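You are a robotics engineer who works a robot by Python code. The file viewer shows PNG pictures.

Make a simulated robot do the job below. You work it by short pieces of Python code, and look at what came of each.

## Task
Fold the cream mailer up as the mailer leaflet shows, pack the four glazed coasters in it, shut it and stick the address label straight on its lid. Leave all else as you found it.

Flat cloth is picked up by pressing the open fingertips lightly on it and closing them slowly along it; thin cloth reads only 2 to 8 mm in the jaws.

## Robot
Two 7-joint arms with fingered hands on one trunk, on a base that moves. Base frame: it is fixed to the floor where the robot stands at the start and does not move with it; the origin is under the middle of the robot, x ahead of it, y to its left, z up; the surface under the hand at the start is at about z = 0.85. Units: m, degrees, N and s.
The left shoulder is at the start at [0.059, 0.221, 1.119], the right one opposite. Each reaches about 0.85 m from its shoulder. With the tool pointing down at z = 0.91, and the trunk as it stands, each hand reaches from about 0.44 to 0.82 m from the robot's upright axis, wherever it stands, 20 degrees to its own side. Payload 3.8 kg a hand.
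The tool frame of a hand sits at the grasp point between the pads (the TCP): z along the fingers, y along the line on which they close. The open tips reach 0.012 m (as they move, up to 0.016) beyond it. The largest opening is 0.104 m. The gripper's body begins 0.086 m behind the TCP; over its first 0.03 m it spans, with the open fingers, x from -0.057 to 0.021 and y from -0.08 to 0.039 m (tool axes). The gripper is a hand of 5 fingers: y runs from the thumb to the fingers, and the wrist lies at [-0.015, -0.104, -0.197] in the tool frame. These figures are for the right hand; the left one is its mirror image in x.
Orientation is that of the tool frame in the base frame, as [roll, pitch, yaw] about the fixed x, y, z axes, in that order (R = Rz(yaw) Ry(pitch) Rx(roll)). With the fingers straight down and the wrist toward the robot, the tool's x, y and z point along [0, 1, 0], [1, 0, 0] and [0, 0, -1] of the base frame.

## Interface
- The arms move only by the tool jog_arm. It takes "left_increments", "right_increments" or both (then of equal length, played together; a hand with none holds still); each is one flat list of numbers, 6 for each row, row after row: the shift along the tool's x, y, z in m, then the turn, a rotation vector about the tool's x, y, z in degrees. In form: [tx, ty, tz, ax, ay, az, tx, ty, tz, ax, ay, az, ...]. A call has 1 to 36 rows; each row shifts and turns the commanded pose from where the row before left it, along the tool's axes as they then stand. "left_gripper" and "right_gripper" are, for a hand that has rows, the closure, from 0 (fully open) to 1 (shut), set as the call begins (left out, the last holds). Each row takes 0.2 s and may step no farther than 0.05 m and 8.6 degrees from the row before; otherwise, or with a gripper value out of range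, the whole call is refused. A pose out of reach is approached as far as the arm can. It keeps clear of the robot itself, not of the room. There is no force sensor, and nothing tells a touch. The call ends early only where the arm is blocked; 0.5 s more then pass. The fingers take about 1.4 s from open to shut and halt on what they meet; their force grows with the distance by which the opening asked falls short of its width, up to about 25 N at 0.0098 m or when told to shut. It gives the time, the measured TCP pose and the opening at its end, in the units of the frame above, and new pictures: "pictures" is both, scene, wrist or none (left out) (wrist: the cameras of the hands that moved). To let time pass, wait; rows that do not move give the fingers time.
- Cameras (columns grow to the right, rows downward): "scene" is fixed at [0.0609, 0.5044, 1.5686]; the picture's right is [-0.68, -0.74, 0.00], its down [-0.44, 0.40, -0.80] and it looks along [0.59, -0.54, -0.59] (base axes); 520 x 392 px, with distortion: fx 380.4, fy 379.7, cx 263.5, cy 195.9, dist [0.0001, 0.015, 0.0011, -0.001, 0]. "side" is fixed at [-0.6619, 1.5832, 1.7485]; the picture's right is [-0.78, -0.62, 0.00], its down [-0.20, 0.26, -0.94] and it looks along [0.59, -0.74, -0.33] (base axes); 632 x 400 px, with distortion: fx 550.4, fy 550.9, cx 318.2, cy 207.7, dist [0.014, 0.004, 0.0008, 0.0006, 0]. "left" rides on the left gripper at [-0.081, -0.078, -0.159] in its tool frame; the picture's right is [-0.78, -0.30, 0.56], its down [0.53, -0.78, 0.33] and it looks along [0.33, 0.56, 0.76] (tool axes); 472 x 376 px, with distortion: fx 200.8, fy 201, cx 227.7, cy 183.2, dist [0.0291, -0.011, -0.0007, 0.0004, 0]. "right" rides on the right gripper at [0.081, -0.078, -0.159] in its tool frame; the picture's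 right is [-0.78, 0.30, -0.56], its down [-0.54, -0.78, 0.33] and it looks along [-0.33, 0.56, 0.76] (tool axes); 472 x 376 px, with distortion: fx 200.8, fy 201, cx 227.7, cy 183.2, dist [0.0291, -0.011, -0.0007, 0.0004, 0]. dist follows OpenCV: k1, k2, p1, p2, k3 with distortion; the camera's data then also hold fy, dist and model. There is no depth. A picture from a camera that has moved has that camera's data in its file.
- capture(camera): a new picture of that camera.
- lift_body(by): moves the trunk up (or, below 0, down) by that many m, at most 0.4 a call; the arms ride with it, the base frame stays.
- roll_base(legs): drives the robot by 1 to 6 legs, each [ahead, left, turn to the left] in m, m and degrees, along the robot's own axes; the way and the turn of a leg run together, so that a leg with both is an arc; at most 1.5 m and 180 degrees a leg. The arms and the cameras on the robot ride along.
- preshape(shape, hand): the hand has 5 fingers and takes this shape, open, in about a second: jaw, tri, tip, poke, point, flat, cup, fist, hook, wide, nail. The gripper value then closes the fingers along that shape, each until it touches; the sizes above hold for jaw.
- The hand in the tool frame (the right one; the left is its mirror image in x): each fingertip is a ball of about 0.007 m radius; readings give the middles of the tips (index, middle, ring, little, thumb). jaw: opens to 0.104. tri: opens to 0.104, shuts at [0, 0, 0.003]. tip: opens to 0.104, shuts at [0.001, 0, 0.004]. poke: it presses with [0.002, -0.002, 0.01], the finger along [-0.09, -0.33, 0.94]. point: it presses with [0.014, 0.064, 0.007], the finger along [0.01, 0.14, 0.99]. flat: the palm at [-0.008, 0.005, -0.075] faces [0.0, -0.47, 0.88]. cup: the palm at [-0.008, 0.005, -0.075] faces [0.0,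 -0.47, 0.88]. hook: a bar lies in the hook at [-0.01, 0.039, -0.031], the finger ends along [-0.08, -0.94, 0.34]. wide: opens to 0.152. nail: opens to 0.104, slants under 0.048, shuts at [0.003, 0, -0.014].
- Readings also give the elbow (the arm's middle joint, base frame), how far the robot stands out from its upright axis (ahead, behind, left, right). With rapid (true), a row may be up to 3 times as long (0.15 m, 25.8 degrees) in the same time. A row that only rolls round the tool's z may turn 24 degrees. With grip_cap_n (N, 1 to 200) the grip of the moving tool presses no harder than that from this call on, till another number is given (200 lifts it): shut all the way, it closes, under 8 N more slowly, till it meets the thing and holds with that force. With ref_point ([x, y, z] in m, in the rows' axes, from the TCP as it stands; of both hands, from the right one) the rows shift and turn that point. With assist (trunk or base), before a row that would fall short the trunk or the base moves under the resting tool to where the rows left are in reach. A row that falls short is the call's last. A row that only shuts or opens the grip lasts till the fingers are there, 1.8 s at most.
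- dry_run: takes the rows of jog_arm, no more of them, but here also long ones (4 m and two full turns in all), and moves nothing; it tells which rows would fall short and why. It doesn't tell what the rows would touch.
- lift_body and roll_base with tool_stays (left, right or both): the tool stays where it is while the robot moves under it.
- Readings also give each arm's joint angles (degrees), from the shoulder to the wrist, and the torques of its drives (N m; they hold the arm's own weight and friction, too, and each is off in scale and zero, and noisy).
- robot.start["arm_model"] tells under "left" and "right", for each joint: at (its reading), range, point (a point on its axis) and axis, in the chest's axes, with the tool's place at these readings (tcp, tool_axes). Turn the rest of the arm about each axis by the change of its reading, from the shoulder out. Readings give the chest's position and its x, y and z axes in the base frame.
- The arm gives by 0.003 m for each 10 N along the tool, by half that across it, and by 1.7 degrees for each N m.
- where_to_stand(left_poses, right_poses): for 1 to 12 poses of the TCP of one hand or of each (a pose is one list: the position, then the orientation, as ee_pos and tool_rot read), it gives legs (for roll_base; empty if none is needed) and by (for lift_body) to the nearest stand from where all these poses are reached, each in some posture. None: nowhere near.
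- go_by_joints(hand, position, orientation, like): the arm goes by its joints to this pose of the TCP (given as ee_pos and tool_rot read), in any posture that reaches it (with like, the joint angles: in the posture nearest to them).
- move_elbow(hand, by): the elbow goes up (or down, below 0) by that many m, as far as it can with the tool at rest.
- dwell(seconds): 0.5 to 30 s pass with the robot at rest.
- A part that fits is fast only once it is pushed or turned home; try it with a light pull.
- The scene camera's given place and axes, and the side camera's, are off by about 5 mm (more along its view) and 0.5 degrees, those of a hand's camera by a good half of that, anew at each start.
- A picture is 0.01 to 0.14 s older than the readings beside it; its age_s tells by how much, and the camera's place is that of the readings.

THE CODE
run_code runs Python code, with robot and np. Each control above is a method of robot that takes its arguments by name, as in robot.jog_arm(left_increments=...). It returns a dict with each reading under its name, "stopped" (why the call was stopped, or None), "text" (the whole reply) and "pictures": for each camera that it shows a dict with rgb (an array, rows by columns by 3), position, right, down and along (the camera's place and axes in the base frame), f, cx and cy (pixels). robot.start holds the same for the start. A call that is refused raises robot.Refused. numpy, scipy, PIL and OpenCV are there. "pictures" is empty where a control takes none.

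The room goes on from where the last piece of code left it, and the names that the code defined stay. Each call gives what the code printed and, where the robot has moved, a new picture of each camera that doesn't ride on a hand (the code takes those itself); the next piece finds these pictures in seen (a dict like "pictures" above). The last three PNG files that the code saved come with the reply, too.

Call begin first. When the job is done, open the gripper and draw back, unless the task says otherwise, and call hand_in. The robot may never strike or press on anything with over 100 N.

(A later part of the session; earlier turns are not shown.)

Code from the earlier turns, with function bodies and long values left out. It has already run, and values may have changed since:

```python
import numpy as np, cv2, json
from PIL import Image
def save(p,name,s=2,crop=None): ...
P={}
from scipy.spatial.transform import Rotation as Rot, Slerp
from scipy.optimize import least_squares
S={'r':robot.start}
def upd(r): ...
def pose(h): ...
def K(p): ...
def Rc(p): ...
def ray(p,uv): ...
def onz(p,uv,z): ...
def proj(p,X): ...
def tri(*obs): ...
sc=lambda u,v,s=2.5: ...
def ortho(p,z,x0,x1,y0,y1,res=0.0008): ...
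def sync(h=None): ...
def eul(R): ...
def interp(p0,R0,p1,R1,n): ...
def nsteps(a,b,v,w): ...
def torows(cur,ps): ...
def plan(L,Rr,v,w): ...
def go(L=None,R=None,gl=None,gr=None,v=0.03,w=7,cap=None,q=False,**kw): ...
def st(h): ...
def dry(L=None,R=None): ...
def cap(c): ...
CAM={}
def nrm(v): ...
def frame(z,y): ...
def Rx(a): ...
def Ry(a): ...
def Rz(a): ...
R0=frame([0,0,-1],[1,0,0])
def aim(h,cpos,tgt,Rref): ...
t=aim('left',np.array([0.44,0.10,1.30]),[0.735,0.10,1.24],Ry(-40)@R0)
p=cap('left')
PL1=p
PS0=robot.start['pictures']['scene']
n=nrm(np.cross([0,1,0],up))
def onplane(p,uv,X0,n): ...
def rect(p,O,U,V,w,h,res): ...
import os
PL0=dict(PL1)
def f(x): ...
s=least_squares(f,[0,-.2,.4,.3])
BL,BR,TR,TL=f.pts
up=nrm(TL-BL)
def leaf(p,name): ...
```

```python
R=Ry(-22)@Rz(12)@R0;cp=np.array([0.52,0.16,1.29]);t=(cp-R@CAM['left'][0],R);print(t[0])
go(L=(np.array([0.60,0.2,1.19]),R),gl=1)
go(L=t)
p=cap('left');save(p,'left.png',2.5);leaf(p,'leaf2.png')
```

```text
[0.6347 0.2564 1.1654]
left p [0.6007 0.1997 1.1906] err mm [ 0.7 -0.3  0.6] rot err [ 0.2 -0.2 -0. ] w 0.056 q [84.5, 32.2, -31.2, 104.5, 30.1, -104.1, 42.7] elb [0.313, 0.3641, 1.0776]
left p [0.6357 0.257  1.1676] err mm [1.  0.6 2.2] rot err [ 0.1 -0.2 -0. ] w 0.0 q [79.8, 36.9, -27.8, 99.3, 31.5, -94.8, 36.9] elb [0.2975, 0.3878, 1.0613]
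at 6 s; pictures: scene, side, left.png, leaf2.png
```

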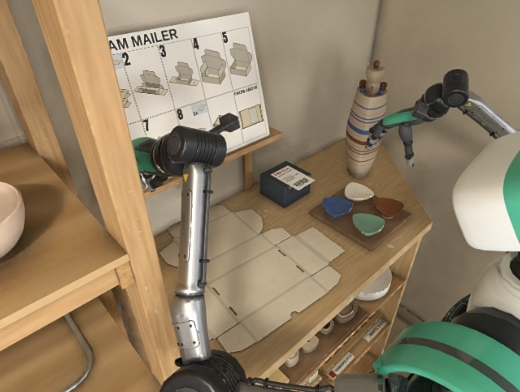

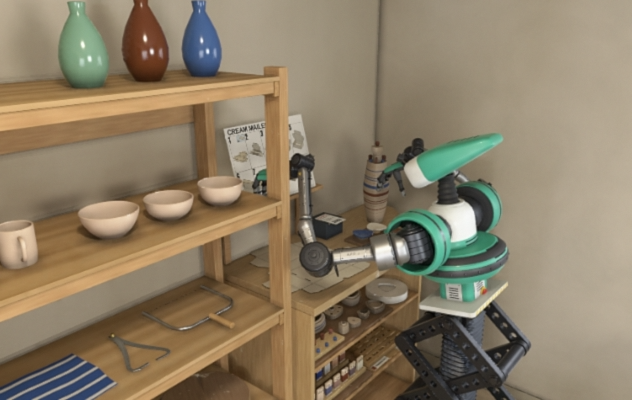

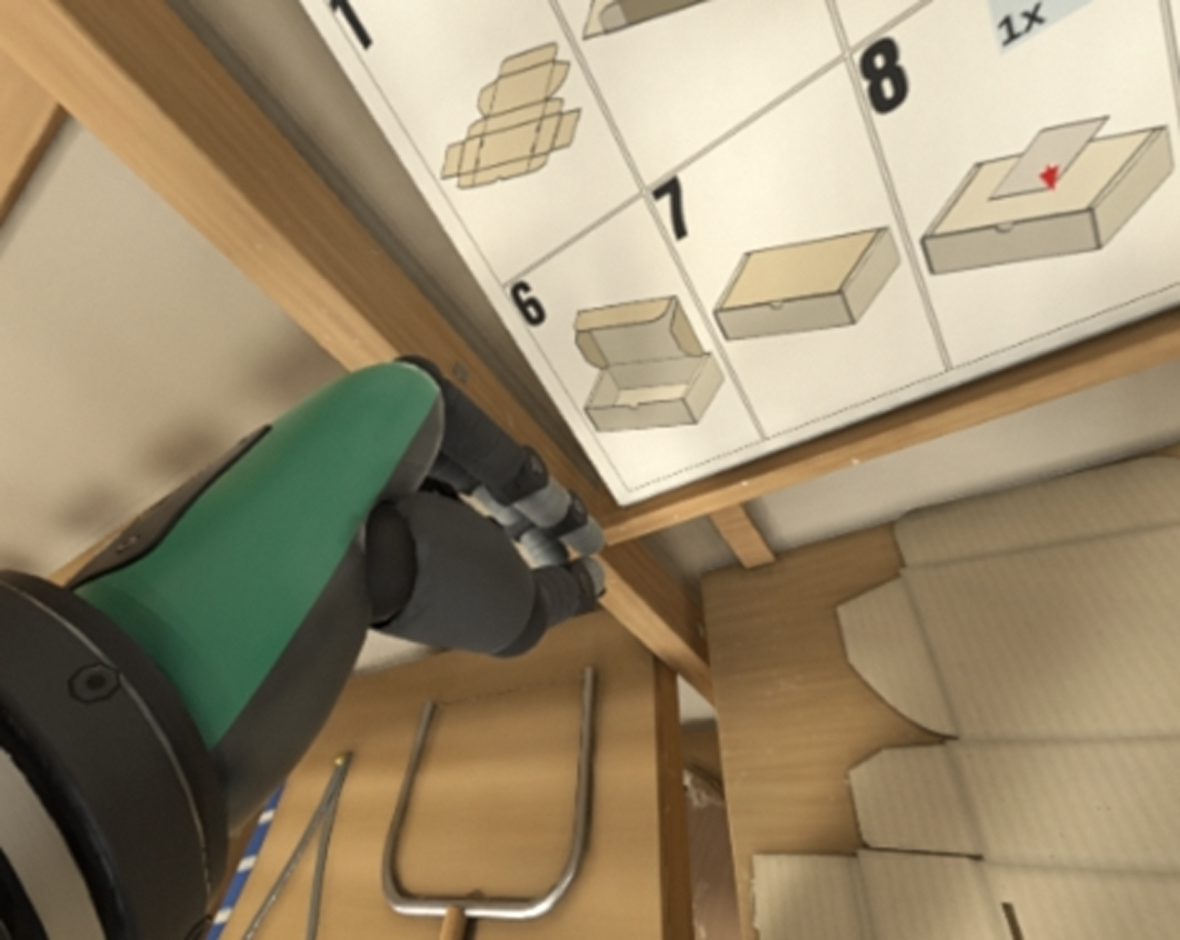

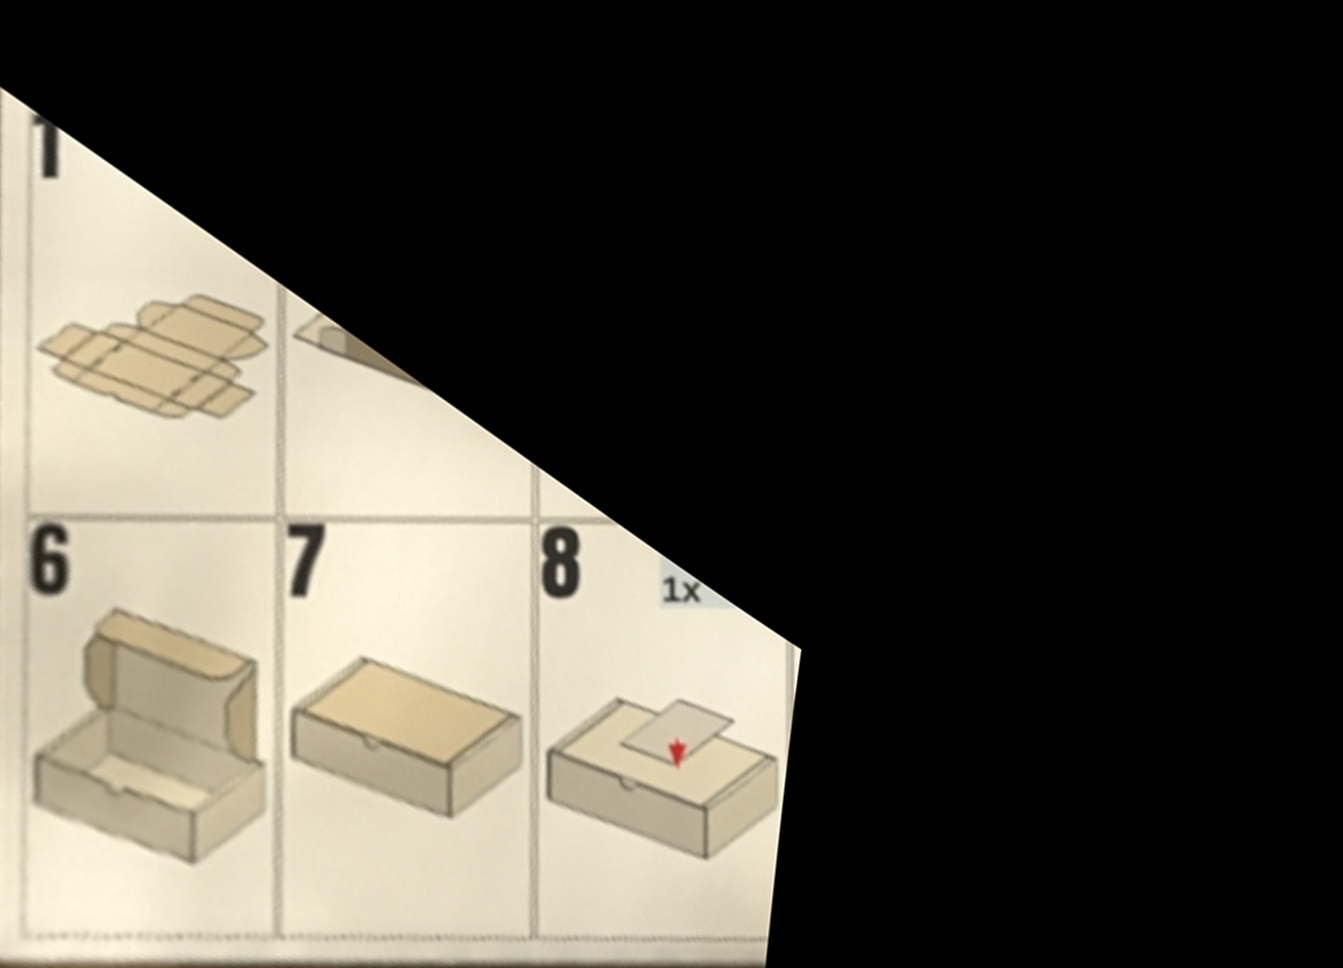

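```python
R=Ry(-35)@Rz(5)@R0;cp=np.array([0.53,0.10,1.34]);t=(cp-R@CAM['left'][0],R);print(t[0])
go(L=t)
p=cap('left');leaf(p,'leaf2.png')
R=Ry(-30)@Rz(-10)@R0;cp=np.array([0.52,-0.04,1.28]);t=(cp-R@CAM['left'][0],R);print(t[0])
go(L=t)
p=cap('left');leaf(p,'leaf3.png')
```

```text
[0.679  0.1884 1.2509]
left p [0.6803 0.1881 1.2512] err mm [ 1.3 -0.3  0.3] rot err [0.3 0.1 0.1] w 0.0 q [91.1, 27.5, -34.0, 89.5, 25.5, -84.1, 33.8] elb [0.3275, 0.3431, 1.1038]
[0.6784 0.027  1.1885]
left p [0.679  0.0263 1.189 ] err mm [ 0.6 -0.7  0.5] rot err [ 0.2 -0.1  0.1] w 0.0 q [91.3, 12.8, -44.3, 84.0, 23.8, -82.3, 32.4] elb [0.348, 0.2667, 1.0983]
at 9 s; pictures: scene, side, leaf2.png, leaf3.png
```

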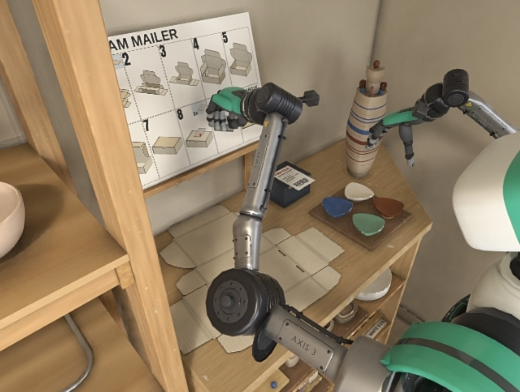

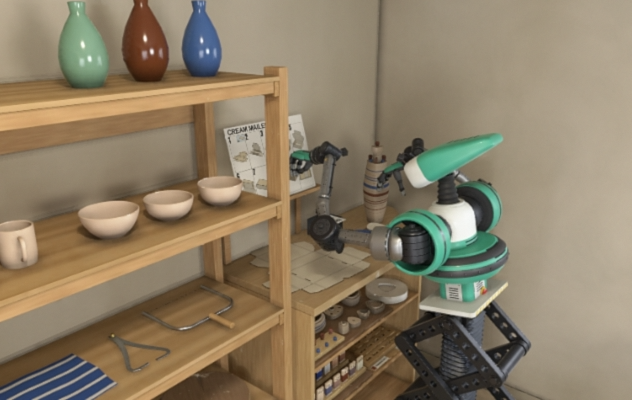

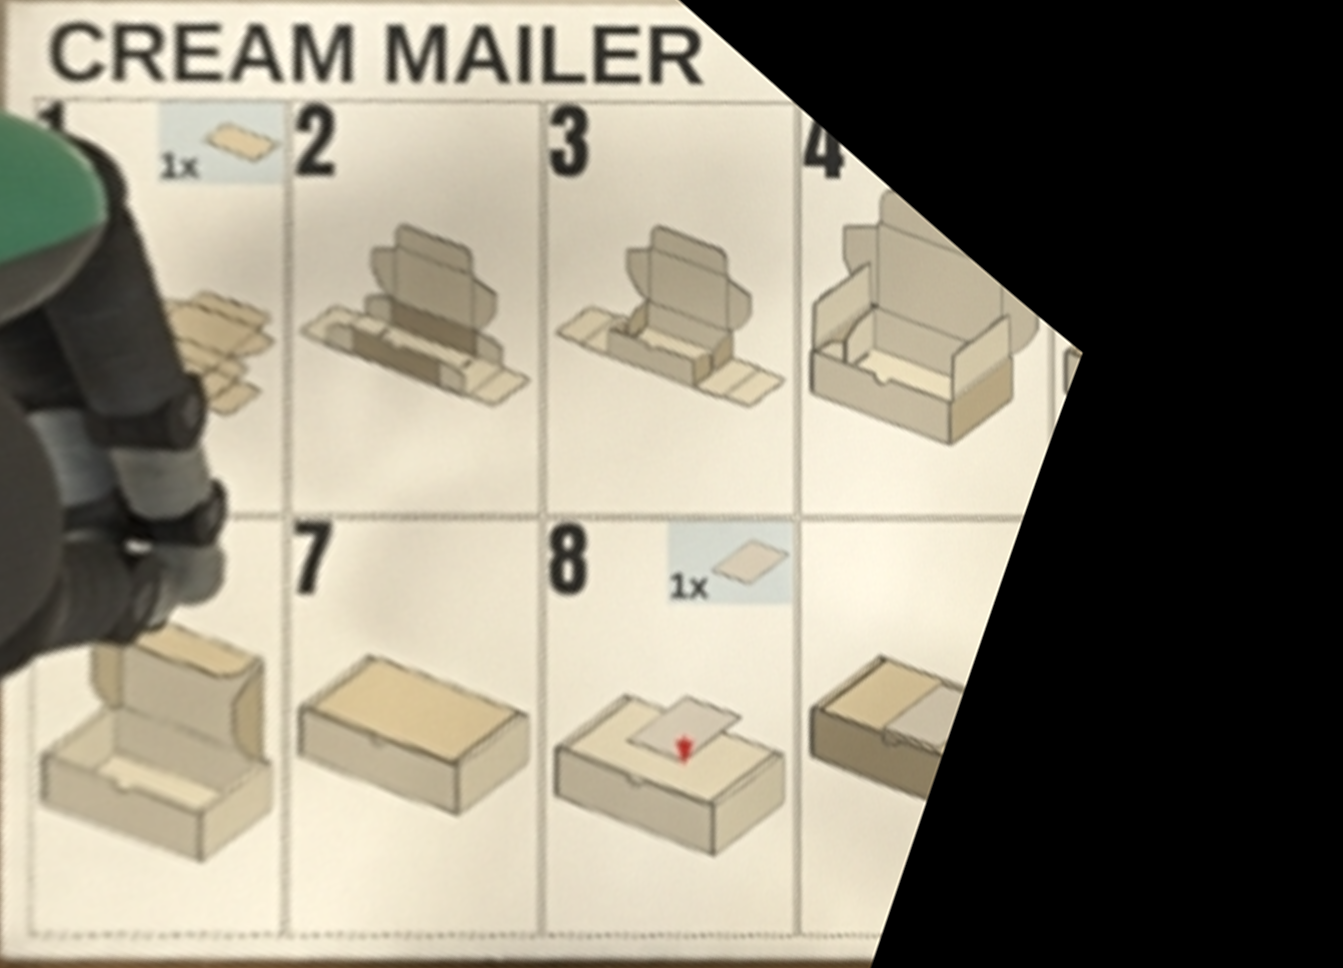

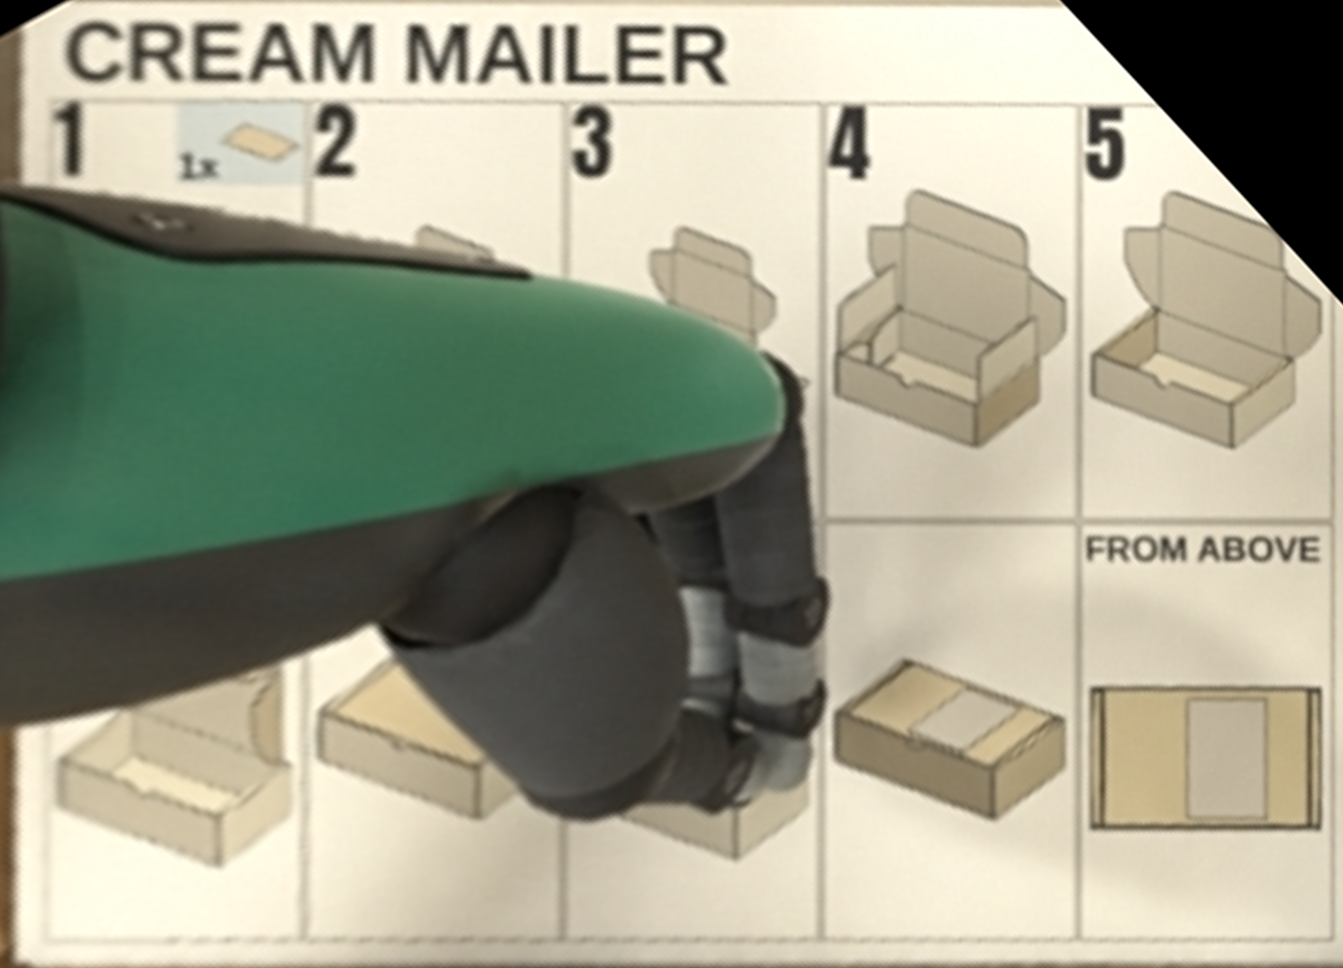

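```python
VIEWS=[]
def view(h):
    p=cap(h);p['h']=h;p['tp']=pose(h);VIEWS.append(p);return p
go(L=(np.array([0.58,0.10,1.17]),Ry(-20)@R0),q=True)
for pos,R in [([0.55,0.2,1.05],Ry(-8)@R0),([0.54,0.10,1.0],Rz(-25)@Ry(-10)@R0),([0.56,0.05,1.05],Rz(-45)@Ry(-10)@R0),([0.60,0.17,0.96],Rz(-10)@Ry(-25)@R0),([0.50,0.18,0.98],Rx(20)@Ry(-10)@R0)]:
    go(L=(pos,R));view('left')
go(L=([0.45,0.28,1.12],Ry(-20)@R0))
```

```text
left p [0.5506 0.2003 1.0507] err mm [0.6 0.3 0.7] rot err [ 0.1 -0.3 -0.1] w 0.0 q [64.6, 40.2, -27.0, 116.9, 40.9, -102.3, 37.8] elb [0.2633, 0.4005, 1.0064]
left p [0.5408 0.1002 1.    ] err mm [0.8 0.2 0. ] rot err [-0.   0.1 -0.2] w 0.0 q [58.6, 34.9, -31.6, 117.7, 46.0, -88.2, 24.4] elb [0.2623, 0.3763, 0.9735]
left p [0.5618 0.0508 1.0518] err mm [1.8 0.8 1.8] rot err [-0.1 -0.1  0. ] w 0.0 q [69.9, 26.0, -32.4, 103.1, 59.7, -87.4, 5.4] elb [0.3058, 0.3359, 1.0078]
left p [0.5993 0.1696 0.9608] err mm [-0.7 -0.4  0.8] rot err [-0.4 -0.1 -0.1] w 0.0 q [41.6, 39.9, -25.0, 118.5, 25.2, -67.8, 31.2] elb [0.2023, 0.3987, 0.9379]
left p [0.5012 0.1811 0.9815] err mm [1.2 1.1 1.5] rot err [-0.1 -0.3  0.1] w 0.0 q [55.2, 36.8, -38.1, 130.1, 16.9, -111.4, 33.8] elb [0.2491, 0.3801, 0.9615]
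left p [0.45   0.2797 1.1205] err mm [ 0.  -0.3  0.5] rot err [-0.1  0.1 -0.1] w 0.0 q [46.2, 58.0, 6.1, 137.5, 57.5, -100.5, 36.8] elb [0.1737, 0.472, 1.0145]
at 20 s; pictures: scene, side
```

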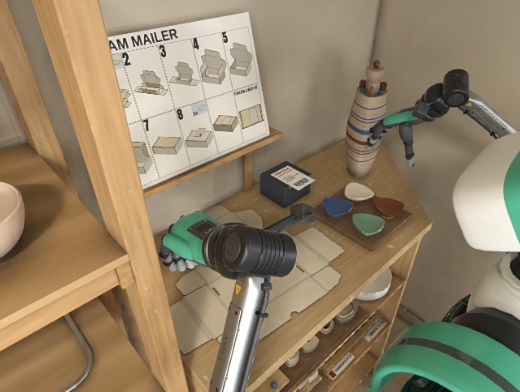

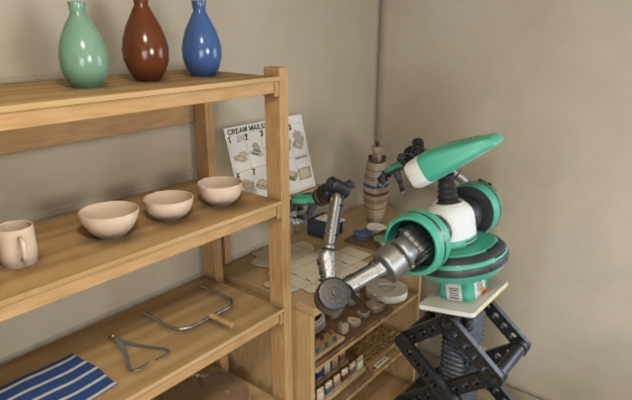

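```python
go(R=([0.50,-0.2,1.08],Ry(-10)@R0),gr=1)
for pos,R in [([0.55,-0.12,1.05],Ry(-8)@R0),([0.54,0.0,1.0],Rz(25)@Ry(-10)@R0),([0.56,0.03,1.05],Rz(45)@Ry(-10)@R0),([0.60,-0.05,0.96],Rz(10)@Ry(-25)@R0),([0.50,-0.06,0.98],Rx(-20)@Ry(-10)@R0),([0.52,-0.30,1.0],Rx(-10)@Ry(-10)@R0),([0.63,-0.26,1.04],Ry(-10)@R0)]:
    go(R=(pos,R));view('right')
go(R=([0.48,-0.25,1.08],Ry(-10)@R0))
save(VIEWS[-1],'a.png',2.5);save(VIEWS[-2],'b.png',2.5);save(VIEWS[-3],'c.png',2.5)
```

```text
right p [ 0.4995 -0.2003  1.0802] err mm [-0.5 -0.3  0.2] rot err [-0.2 -0.4 -0.2] w 0.0634 q [73.8, 53.8, -34.5, 126.6, -125.9, 100.3, -130.5] elb [0.2392, -0.4481, 1.0613]
right p [ 0.5518 -0.1197  1.0507] err mm [1.8 0.3 0.7] rot err [-0.1  0.1 -0. ] w 0.0233 q [80.2, 38.0, -48.0, 114.3, -135.6, 100.2, -127.0] elb [0.2948, -0.3848, 1.0549]
right p [ 0.5397 -0.0004  1.    ] err mm [-0.3 -0.4  0. ] rot err [-0.4 -0.1 -0.2] w 0.0001 q [76.1, 29.2, -54.9, 112.0, -136.0, 84.1, -138.6] elb [0.3133, -0.343, 1.028]
right p [0.5606 0.0294 1.0493] err mm [ 0.6 -0.6 -0.7] rot err [ 0.1  0.1 -0.1] w 0.0001 q [82.5, 24.1, -51.2, 98.2, -118.2, 77.6, -162.9] elb [0.3279, -0.3199, 1.0562]
right p [ 0.5987 -0.0504  0.9583] err mm [-1.3 -0.4 -1.7] rot err [-0.1 -0.2 -0.1] w 0.0001 q [64.9, 35.2, -56.3, 114.0, -162.7, 72.9, -125.6] elb [0.2759, -0.3713, 0.9886]
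right p [ 0.5005 -0.0593  0.9804] err mm [0.5 0.7 0.4] rot err [-0.1 -0.1 -0.1] w 0.0001 q [90.3, 28.1, -75.7, 118.4, -145.0, 110.8, -115.8] elb [0.3281, -0.3325, 1.079]
right p [ 0.5201 -0.3016  1.0001] err mm [ 0.1 -1.6  0.1] rot err [-0.2  0.2  0.2] w 0.0001 q [94.8, 79.1, -74.5, 125.9, -124.5, 72.7, -134.4] elb [0.1367, -0.5037, 1.1221]
right p [ 0.631  -0.2607  1.0396] err mm [ 1.  -0.7 -0.4] rot err [-0.2  0.4 -0.1] w 0.0001 q [97.2, 58.4, -71.1, 98.7, -118.9, 70.6, -139.1] elb [0.2343, -0.4555, 1.1199]
right p [ 0.4804 -0.2489  1.0792] err mm [ 0.4  1.1 -0.8] rot err [-0.3  0.  -0.1] w 0.0001 q [99.7, 77.2, -63.2, 129.8, -109.9, 81.6, -128.4] elb [0.1467, -0.4976, 1.1334]
at 34 s; pictures: scene, side, a.png, b.png, c.png
```

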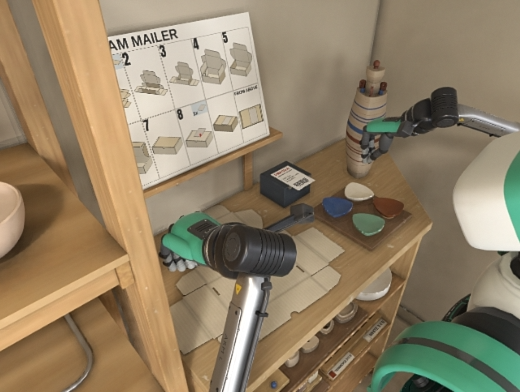

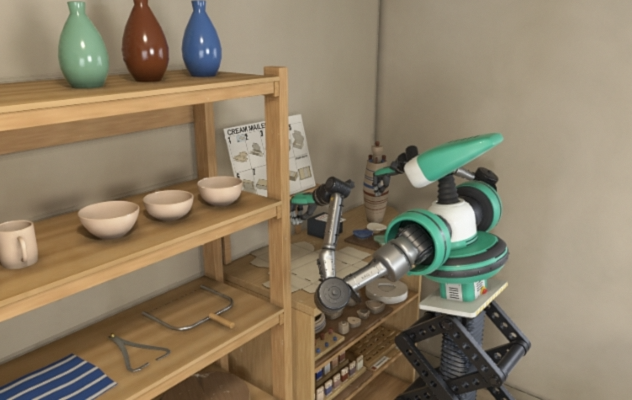

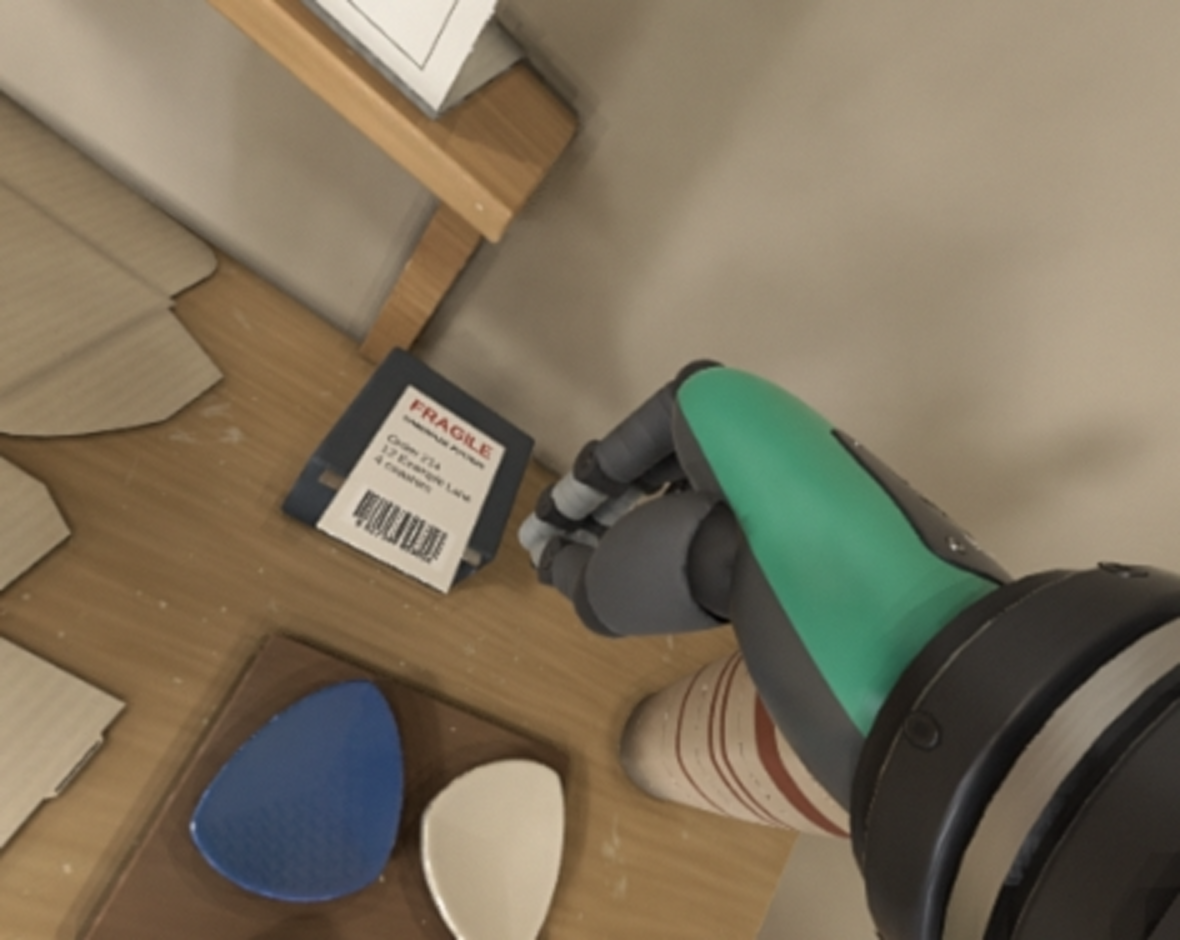

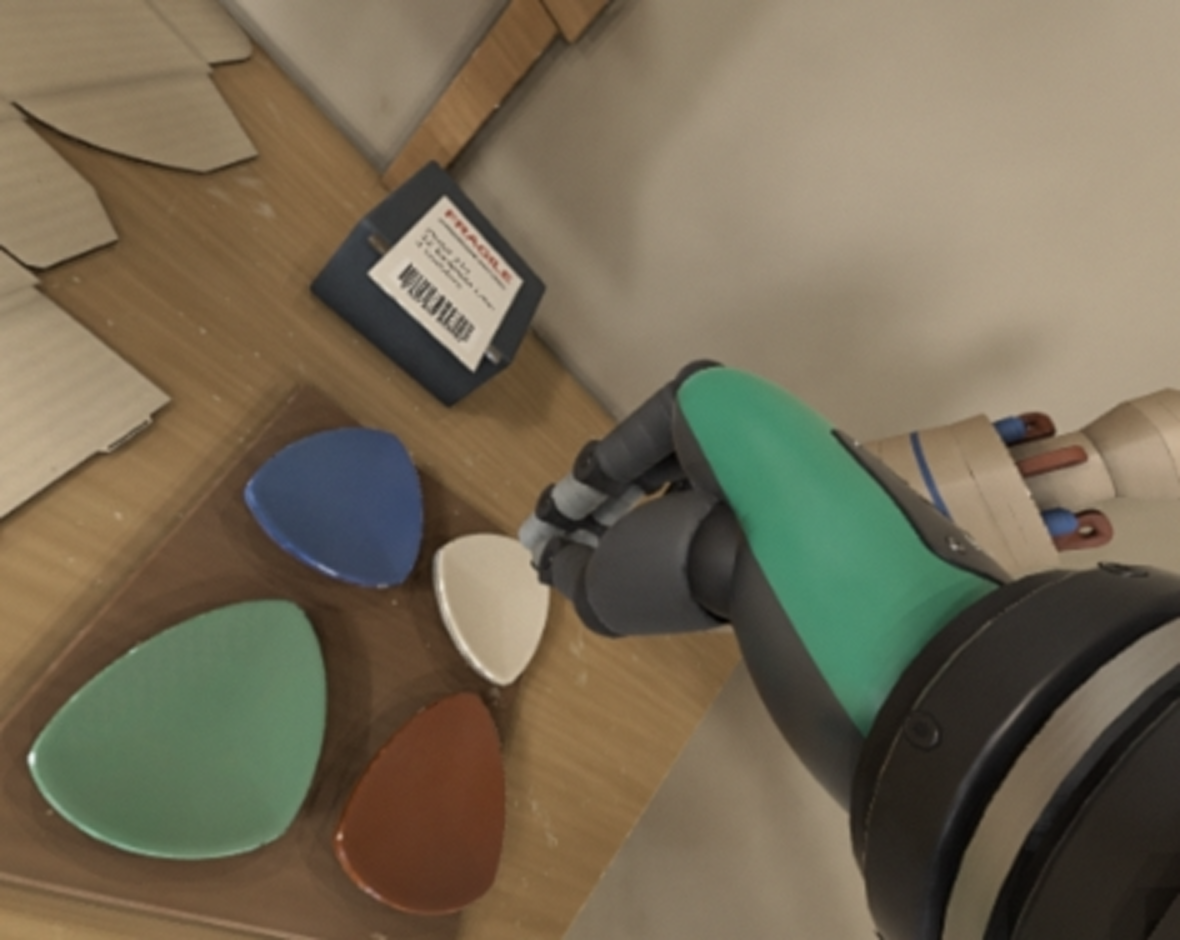

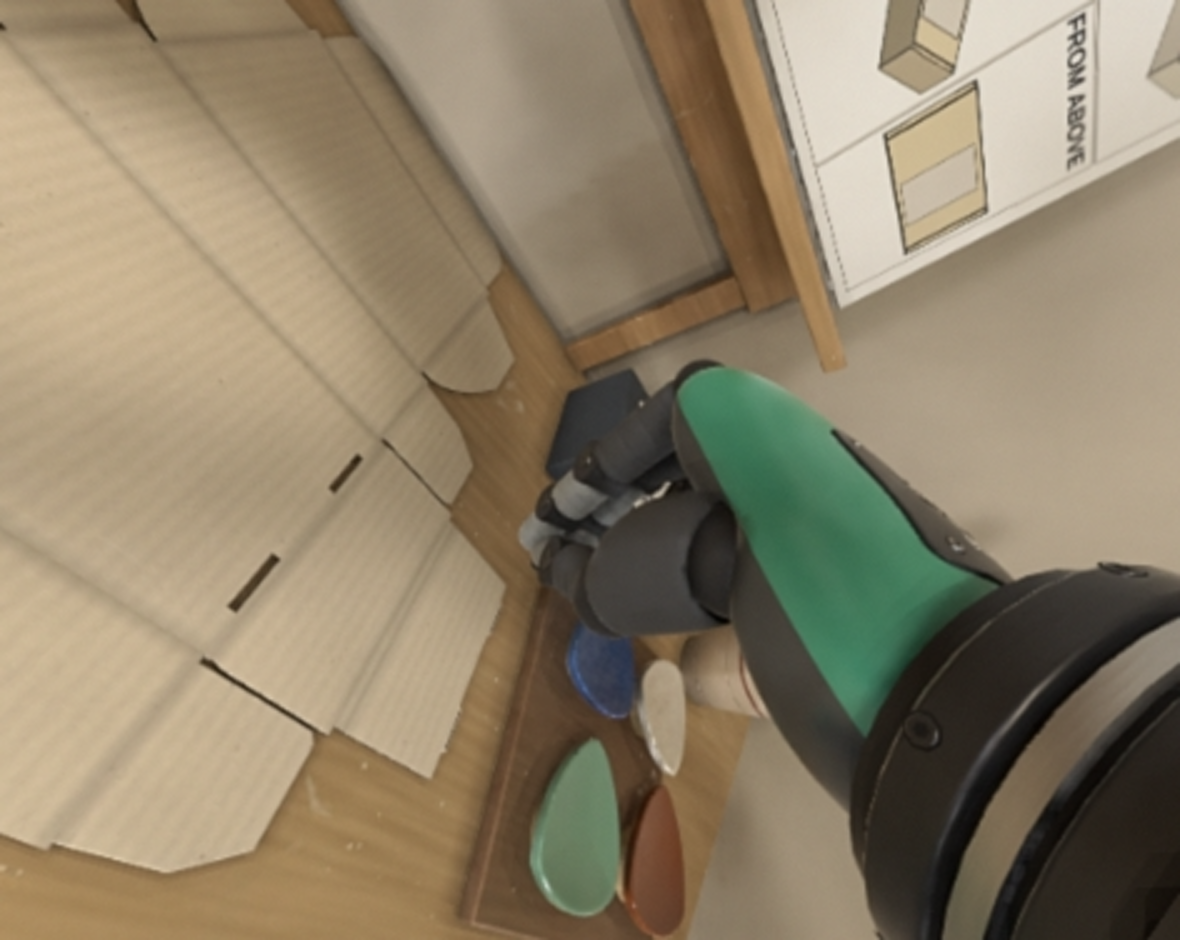

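```python
VIEWS.append(dict(PS0,h='scene'))
feat=np.array([[0.571,0.178],[0.499,0.184],[0.553,-0.022],[0.482,-0.017],[0.40,0.093],[0.465,0.192],[0.606,0.181],[0.587,-0.03],[0.447,-0.018],[0.582,-0.093],[0.568,-0.16],[0.444,-0.152],[0.65,-0.028],[0.667,0.17],[0.752,-0.088],[0.779,0.214],[0.61,0.247],[0.468,0.255],[0.424,0.258],[0.654,0.243],[0.625,-0.094],[0.778,-0.036],[0.797,0.157],[0.608,0.318],[0.41,-0.073]])
def patch(p,c,half,z=0.853,res=0.0005):
    O=np.array([c[0]+half,c[1]+half,z]);return rect(p,O,np.array([0,-1.,0]),np.array([-1.,0,0]),2*half+1e-6,2*half+1e-6,res)
def hp(im):
    g=im.astype('f4')[...,2]*.6+im.astype('f4')[...,1]*.4;g=np.log(g+5);return cv2.GaussianBlur(g,(0,0),1.5)
def handmask(p,uv):
    if p['h']=='scene': return False
    u,v=uv
    if p['h']=='right': u=455-u
    return u<255 and v>135 and (v<275 or u<165)
def match(views):
  obs=[]
  for j,c in enumerate(feat):
    cand=[]
    for i,p in enumerate(views):
        uv=proj(p,[*c,0.853])[0];d=np.array([*c,0.853])-p['position']
        if not(12<uv[0]<p['rgb'].shape[1]-12 and 12<uv[1]<p['rgb'].shape[0]-12) or handmask(p,uv) or d@p['along']<0.05: continue
        cand.append((np.linalg.norm(d)**2/abs(d[2]),i))
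    cand.sort()
    if len(cand)<3: continue
    T=hp(patch(views[cand[0][1]],c,0.018))
    for _,i in cand:
        I=hp(patch(views[i],c,0.030));m=cv2.matchTemplate(I,T,cv2.TM_CCOEFF_NORMED);_,mx,_,l=cv2.minMaxLoc(m)
        if mx<0.8 or min(l)==0 or max(l)>=m.shape[0]-1: continue
        dx=(m[l[1],l[0]+1]-m[l[1],l[0]-1])/(2*(2*mx-m[l[1],l[0]+1]-m[l[1],l[0]-1]));dy=(m[l[1]+1,l[0]]-m[l[1]-1,l[0]])/(2*(2*mx-m[l[1]+1,l[0]]-m[l[1]-1,l[0]]))
        X=np.array([c[0]-(l[1]+dy-24)*.0005,c[1]-(l[0]+dx-24)*.0005,0.853]);obs.append((i,j,proj(views[i],X)[0]))
  return obs
obs=match(VIEWS);print(len(obs))
def corr(p,x):
    q=dict(p);R=Rc(p).T;q['position']=p['position']+R@x[:3];R2=R@Rot.from_rotvec(x[3:6]).as_matrix();q['right'],q['down'],q['along']=R2.T;return q
hi={'left':0,'right':1,'scene':2}
def res(x):
    V=[corr(p,x[hi[p['h']]*6:][:6]) for p in VIEWS];F=x[19:].reshape(-1,2)
    r=[proj(V[i],[*F[j],x[18]])[0]-uv for i,j,uv in obs]
    pr=np.r_[x[:3]/.003,x[3:6]/.005,x[6:9]/.003,x[9:12]/.005,x[12:15]/.006,x[15:18]/.009]*.6
    return np.r_[np.ravel(r),pr,(F-feat).ravel()*5]
x0=np.r_[np.zeros(18),0.853,feat.ravel()]
s2=least_squares(res,x0,loss='soft_l1',f_scale=.6,x_scale=.001)
print(s2.x[:18].reshape(3,6),s2.x[18],np.median(np.abs(s2.fun[:2*len(obs)])),np.median(np.abs(res(x0)[:2*len(obs)])))
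CAL={h:s2.x[hi[h]*6:][:6] for h in hi};CAL['side']=np.zeros(6)
for i in range(len(VIEWS)):
    e=[s2.fun[2*k:2*k+2] for k,o in enumerate(obs) if o[0]==i]
    if e: print(i,VIEWS[i]['h'],len(e),np.median(e,0),np.median(np.abs(e)))
```

```text
136
[[ 0.0004  0.0015  0.0054  0.0003  0.0107 -0.0008]
 [ 0.0032  0.0031  0.0019 -0.0041 -0.0014  0.0009]
 [ 0.0039 -0.0018  0.0096 -0.001   0.0089  0.0032]] 0.8531023646592295 0.2261373035466221 0.8721332651103637
0 left 12 [-0.4697  0.2668] 0.2803909727420404
1 left 13 [0.0081 0.2133] 0.1439559571063853
2 left 15 [ 0.1482 -0.1718] 0.1852858194281879
3 left 8 [-0.0654 -0.4463] 0.28807372955310484
4 left 9 [0.0028 0.1483] 0.1530450430428374
5 right 12 [-0.3251 -0.9241] 0.4185430306309428
6 right 15 [-0.4304  0.2955] 0.3618835004076857
7 right 15 [0.1843 0.2809] 0.2448800841461889
8 right 8 [0.6032 0.3048] 0.4685202425571475
9 right 10 [ 0.1221 -0.3507] 0.19456457381338055
10 right 4 [0.0653 0.2263] 0.08857072663795407
11 right 4 [-0.0869  0.0378] 0.1537761728245215
12 scene 11 [-0.0278  0.0034] 0.08895998689506257
at 34 s; pictures: none, as the robot has not moved
```

```python
def cap(c):
    p=robot.capture(camera=c)['pictures'][c];p=corr(p,CAL[c]);p['h']=c;P[c]=p;return p
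VC=[corr(p,CAL[p['h']]) for p in VIEWS]
# slot centres
def slotc(p,c):
    im=patch(p,c,0.025).astype('f4').mean(2);m=(im<0.55*np.median(im)).astype('u1')
    n,l,stt,ce=cv2.connectedComponentsWithStats(m)
    if n<2:return None
    k=1+np.argmin(np.linalg.norm(ce[1:]-50,axis=1));return np.array([c[0]+.025-ce[k,1]*.0005,c[1]+.025-ce[k,0]*.0005])
SL=[]
for j in range(4):
    a=[slotc(VC[i],feat[j]) for i,jj,_ in obs if jj==j and i<12];a=np.array([x for x in a if x is not None]);SL.append(np.median(a,0));print(SL[-1],a.std(0))
SL=np.array(SL);C0=SL.mean(0);dy=(SL[0]+SL[1]-SL[2]-SL[3])/2;TH0=np.degrees(np.arctan2(-dy[0],dy[1]));print(C0,TH0,np.linalg.norm(dy))
BOX={'c':np.r_[C0,0.85],'th':TH0}
def B(x,y,z): return BOX['c']+Rz(BOX['th'])@np.array([x,y,z],float)
def toB(X): return Rz(-BOX['th'])@(np.array(X)-BOX['c'])
def orthoB(ps,z,x0,x1,y0,y1,res=0.0005,grid=0.02):
    Rb=Rz(BOX['th']);ims=[]
    for p in ps:
        ims.append(rect(p,B(x1,y1,z),-Rb[:,1],-Rb[:,0],y1-y0,x1-x0,res))
    if len(ims)>1:
        acc=0;ws=0
        for p,im in zip(ps,ims):
            mk=np.full(p['rgb'].shape,255,'u1');mk[:4]=0;mk[-4:]=0;mk[:,:4]=0;mk[:,-4:]=0
            if p['h']=='left': mk[135:275,:255]=0;mk[275:,:110]=0
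            if p['h']=='right': mk[135:275,200:]=0;mk[275:,320:]=0
            m=rect(dict(p,rgb=mk),B(x1,y1,z),-Rb[:,1],-Rb[:,0],y1-y0,x1-x0,res)[...,0]>250
            a,b=np.meshgrid(np.arange(0,y1-y0,res),np.arange(0,x1-x0,res));cb=toB(p['position'])
            w=m/((x1-b-cb[0])**2+(y1-a-cb[1])**2+cb[2]**2)**6
            acc=acc+im*w[...,None];ws=ws+w
        im=(acc/(ws[...,None]+1e-9)).astype('u1')
    else: im=ims[0]
    if grid:
      for xx in np.arange(np.ceil(x0/grid)*grid,x1,grid):
        r=int(round((x1-xx)/res));cv2.putText(im,'%d'%round(xx*1000),(0,r+4),0,.4,(255,0,0),1)
        for yy in np.arange(np.ceil(y0/grid)*grid,y1,grid):
            cv2.drawMarker(im,(int(round((y1-yy)/res)),r),(255,0,0),cv2.MARKER_CROSS,4,1)
      for yy in np.arange(np.ceil(y0/grid)*grid,y1,grid):
        cv2.putText(im,'%d'%round(yy*1000),(int(round((y1-yy)/res))-12,10),0,.4,(255,0,0),1)
    return im
Image.fromarray(orthoB(VC[:12],0.003,-0.15,0.35,-0.27,0.27,0.0004)).save('a.png')
```

```text
[0.5676 0.1759] [0.0006 0.0007]
[0.4971 0.1818] [0.0005 0.0007]
[ 0.5496 -0.0269] [0.0006 0.0006]
[ 0.4799 -0.021 ] [0.0006 0.0005]
[0.5235 0.0775] -4.948270611242691 0.203501723169802
at 34 s; pictures: a.png
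```

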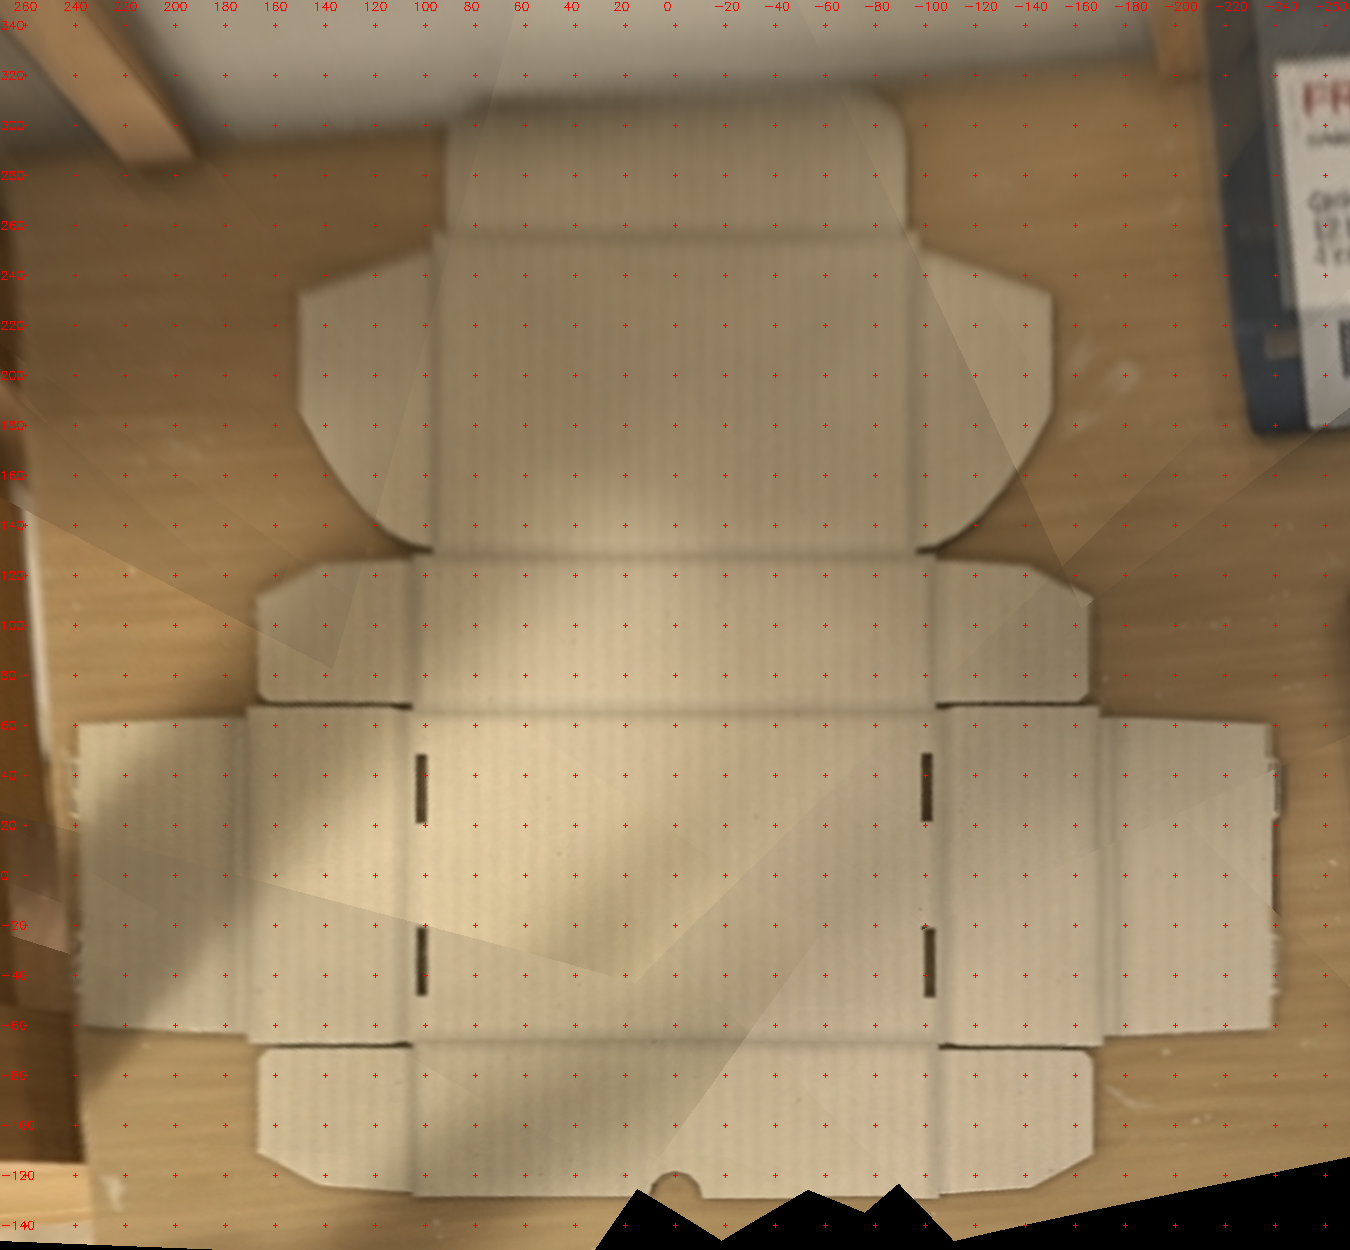

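```python
AM=robot.start['arm_model']
def chest():
    r=S['r'];return np.array(r['chest position']),np.array(r['chest axes']).T
def rod(a,t):
    Kx=np.array([[0,-a[2],a[1]],[a[2],0,-a[0]],[-a[1],a[0],0]]);return np.eye(3)+np.sin(t)*Kx+(1-np.cos(t))*Kx@Kx
def fk(h,q,ch=None):
    m=AM[h];c,C=ch or chest();R=C.copy();t=c.copy();pts=[];axs=[]
    for i in range(7):
        a=nrm(m['axis'][i]);p=np.array(m['point'][i]);pts.append(R@p+t);axs.append(R@a)
        Q=rod(a,np.radians(q[i]-m['at'][i]));t=t+R@(p-Q@p);R=R@Q
    return R@np.array(m['tcp'])+t,R@np.array(m['tool_axes']).T,np.array(pts),np.array(axs)
for h in ['left','right']:
    a=fk(h,S['r'][h+'_joint angles']);print(a[0],pose(h)[0],a[2][3],S['r'][h+'_elbow'],np.degrees(Rot.from_matrix(a[1].T@pose(h)[1]).magnitude()))
go(L=([0.48,0.22,1.10],Ry(-20)@R0),q=True)
r=upd(robot.roll_base(legs=[[-0.08,0,0]]));print(r['text'][:200])
r=upd(robot.lift_body(by=0.08));print(r['text']);sync()
```

```text
[0.4499 0.2808 1.1218] [0.4509 0.2806 1.1208] [0.1715 0.471  1.0163] [0.1726, 0.4688, 1.0146] 0.07223855190250736
[ 0.4799 -0.2493  1.0796] [ 0.4804 -0.2489  1.0792] [ 0.1486 -0.4997  1.1345] [0.1467, -0.4976, 1.1334] 0.18744758728674651
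t: 36.7
left_ee_pos: [0.4011, 0.2203, 1.1014]
left_tool_rot: [160.0, 0.0, 89.9]
left_width: 0.0
left_shape: jaw
left_fingertips: [[-0.0065, 0.0047, 0.0035], [0.0118, 0.0004, 0.0037], [0.0285, 0.0032, 
t: 38.2
left_ee_pos: [0.3987, 0.2213, 1.1787]
left_tool_rot: [160.1, 0.0, 89.9]
left_width: 0.0
left_shape: jaw
left_fingertips: [[-0.0065, 0.0047, 0.0035], [0.0118, 0.0004, 0.0037], [0.0285, 0.0032, 0.0], [0.0428, 0.0061, -0.0121], [0.0004, -0.0004, 0.001]]
left_joint angles: [52.2, 47.9, -16.3, 132.0, 42.0, -100.0, 40.3]
left_joint torques: [11.45, 3.3, 4.42, 0.58, -0.51, 0.65, -0.05]
left_elbow: [0.1206, 0.4331, 1.0899]
right_ee_pos: [0.3992, -0.2511, 1.1584]
right_tool_rot: [170.4, 0.1, 90.1]
right_width: 0.0001
right_shape: jaw
right_fingertips: [[0.0069, 0.0036, 0.0036], [-0.0089, 0.0023, 0.0035], [-0.027, 0.0041, -0.0001], [-0.0427, 0.0404, -0.012], [0.0001, -0.0013, 0.0007]]
right_joint angles: [76.8, 70.4, -46.0, 125.2, -115.5, 85.4, -132.2]
right_joint torques: [8.31, 2.03, 8.83, -0.46, -0.49, -0.58, 0.05]
right_elbow: [0.0702, -0.4903, 1.19]
trunk travel left (down, up): [-0.281, 0.175]
robot x, y, heading: [-0.0829, 0.0003, 0.1]
stands out: [0.527, 0.36, 0.511, 0.564]
chest position: [-0.0868, 0.0003, 1.209]
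chest axes: [[0.9966, 0.0, -0.0824], [0.0, 1.0, 0.0001], [0.0824, -0.0001, 0.9966]]
at 38 s; pictures: scene, side
```

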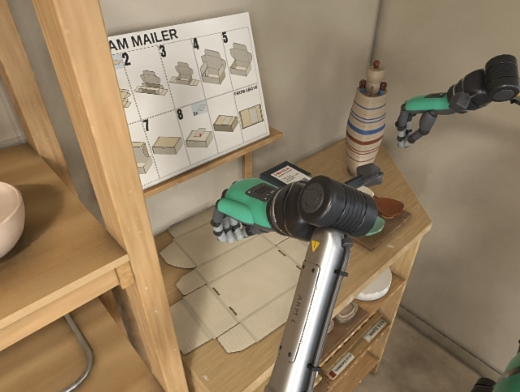

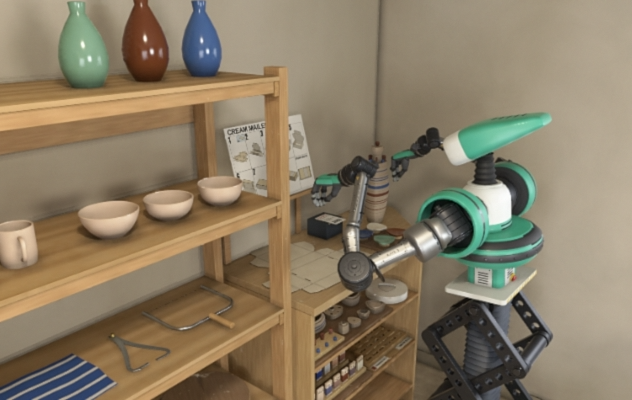

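```python
try:
    r=upd(robot.go_by_joints(hand='right',position=[0.40,-0.2,1.16],orientation=list(eul(Ry(-25)@R0)),like=[60,50,-25,128,42,-92,40]));sync('right');st('right')
except robot.Refused as e: print(e)
```

```text
right p [ 0.4005 -0.1993  1.1594] err mm [0. 0. 0.] rot err [0. 0. 0.] w 0.0001 q [73.7, 69.6, -49.2, 137.2, 45.3, -79.9, 61.7] elb [0.0738, -0.4865, 1.1807]
at 44 s; pictures: scene, side
```

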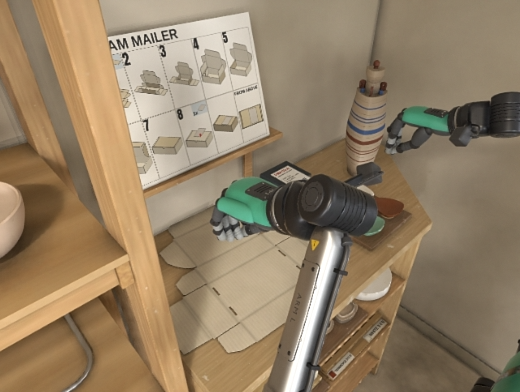

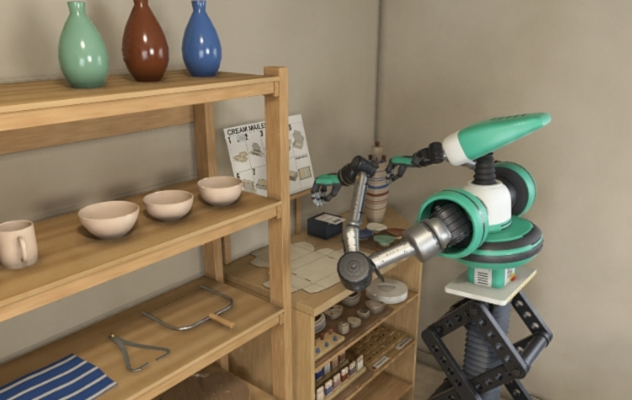

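```python
RR=Rz(20)@Ry(-10)@R0;pr=np.array([0.52,-0.10,1.02])
RL=Rz(-65)@Ry(-45)@R0
cpos=pr+RR@np.array([0.27,0,-0.06]);pl=cpos-RL@CAM['left'][0];print(cpos,pl)
dry(L=(pl,RL),R=(pr,RR))
```

```text
[0.4179 0.1502 1.0791] [0.5629 0.0329 1.0224]
every row is in reach
left fingertips at the last pose, as now bent (base frame): [[0.561, 0.024, 1.024], [0.576, 0.035, 1.022], [0.589, 0.042, 1.027], [0.601, 0.054, 1.037], [0.565, 0.032, 1.024]]
right fingertips at the last pose, as now bent (base frame): [[0.522, -0.093, 1.017], [0.525, -0.109, 1.018], [0.532, -0.125, 1.021], [0.569, -0.129, 1.039], [0.519, -0.101, 1.019]]
at 44 s; pictures: scene, side
```

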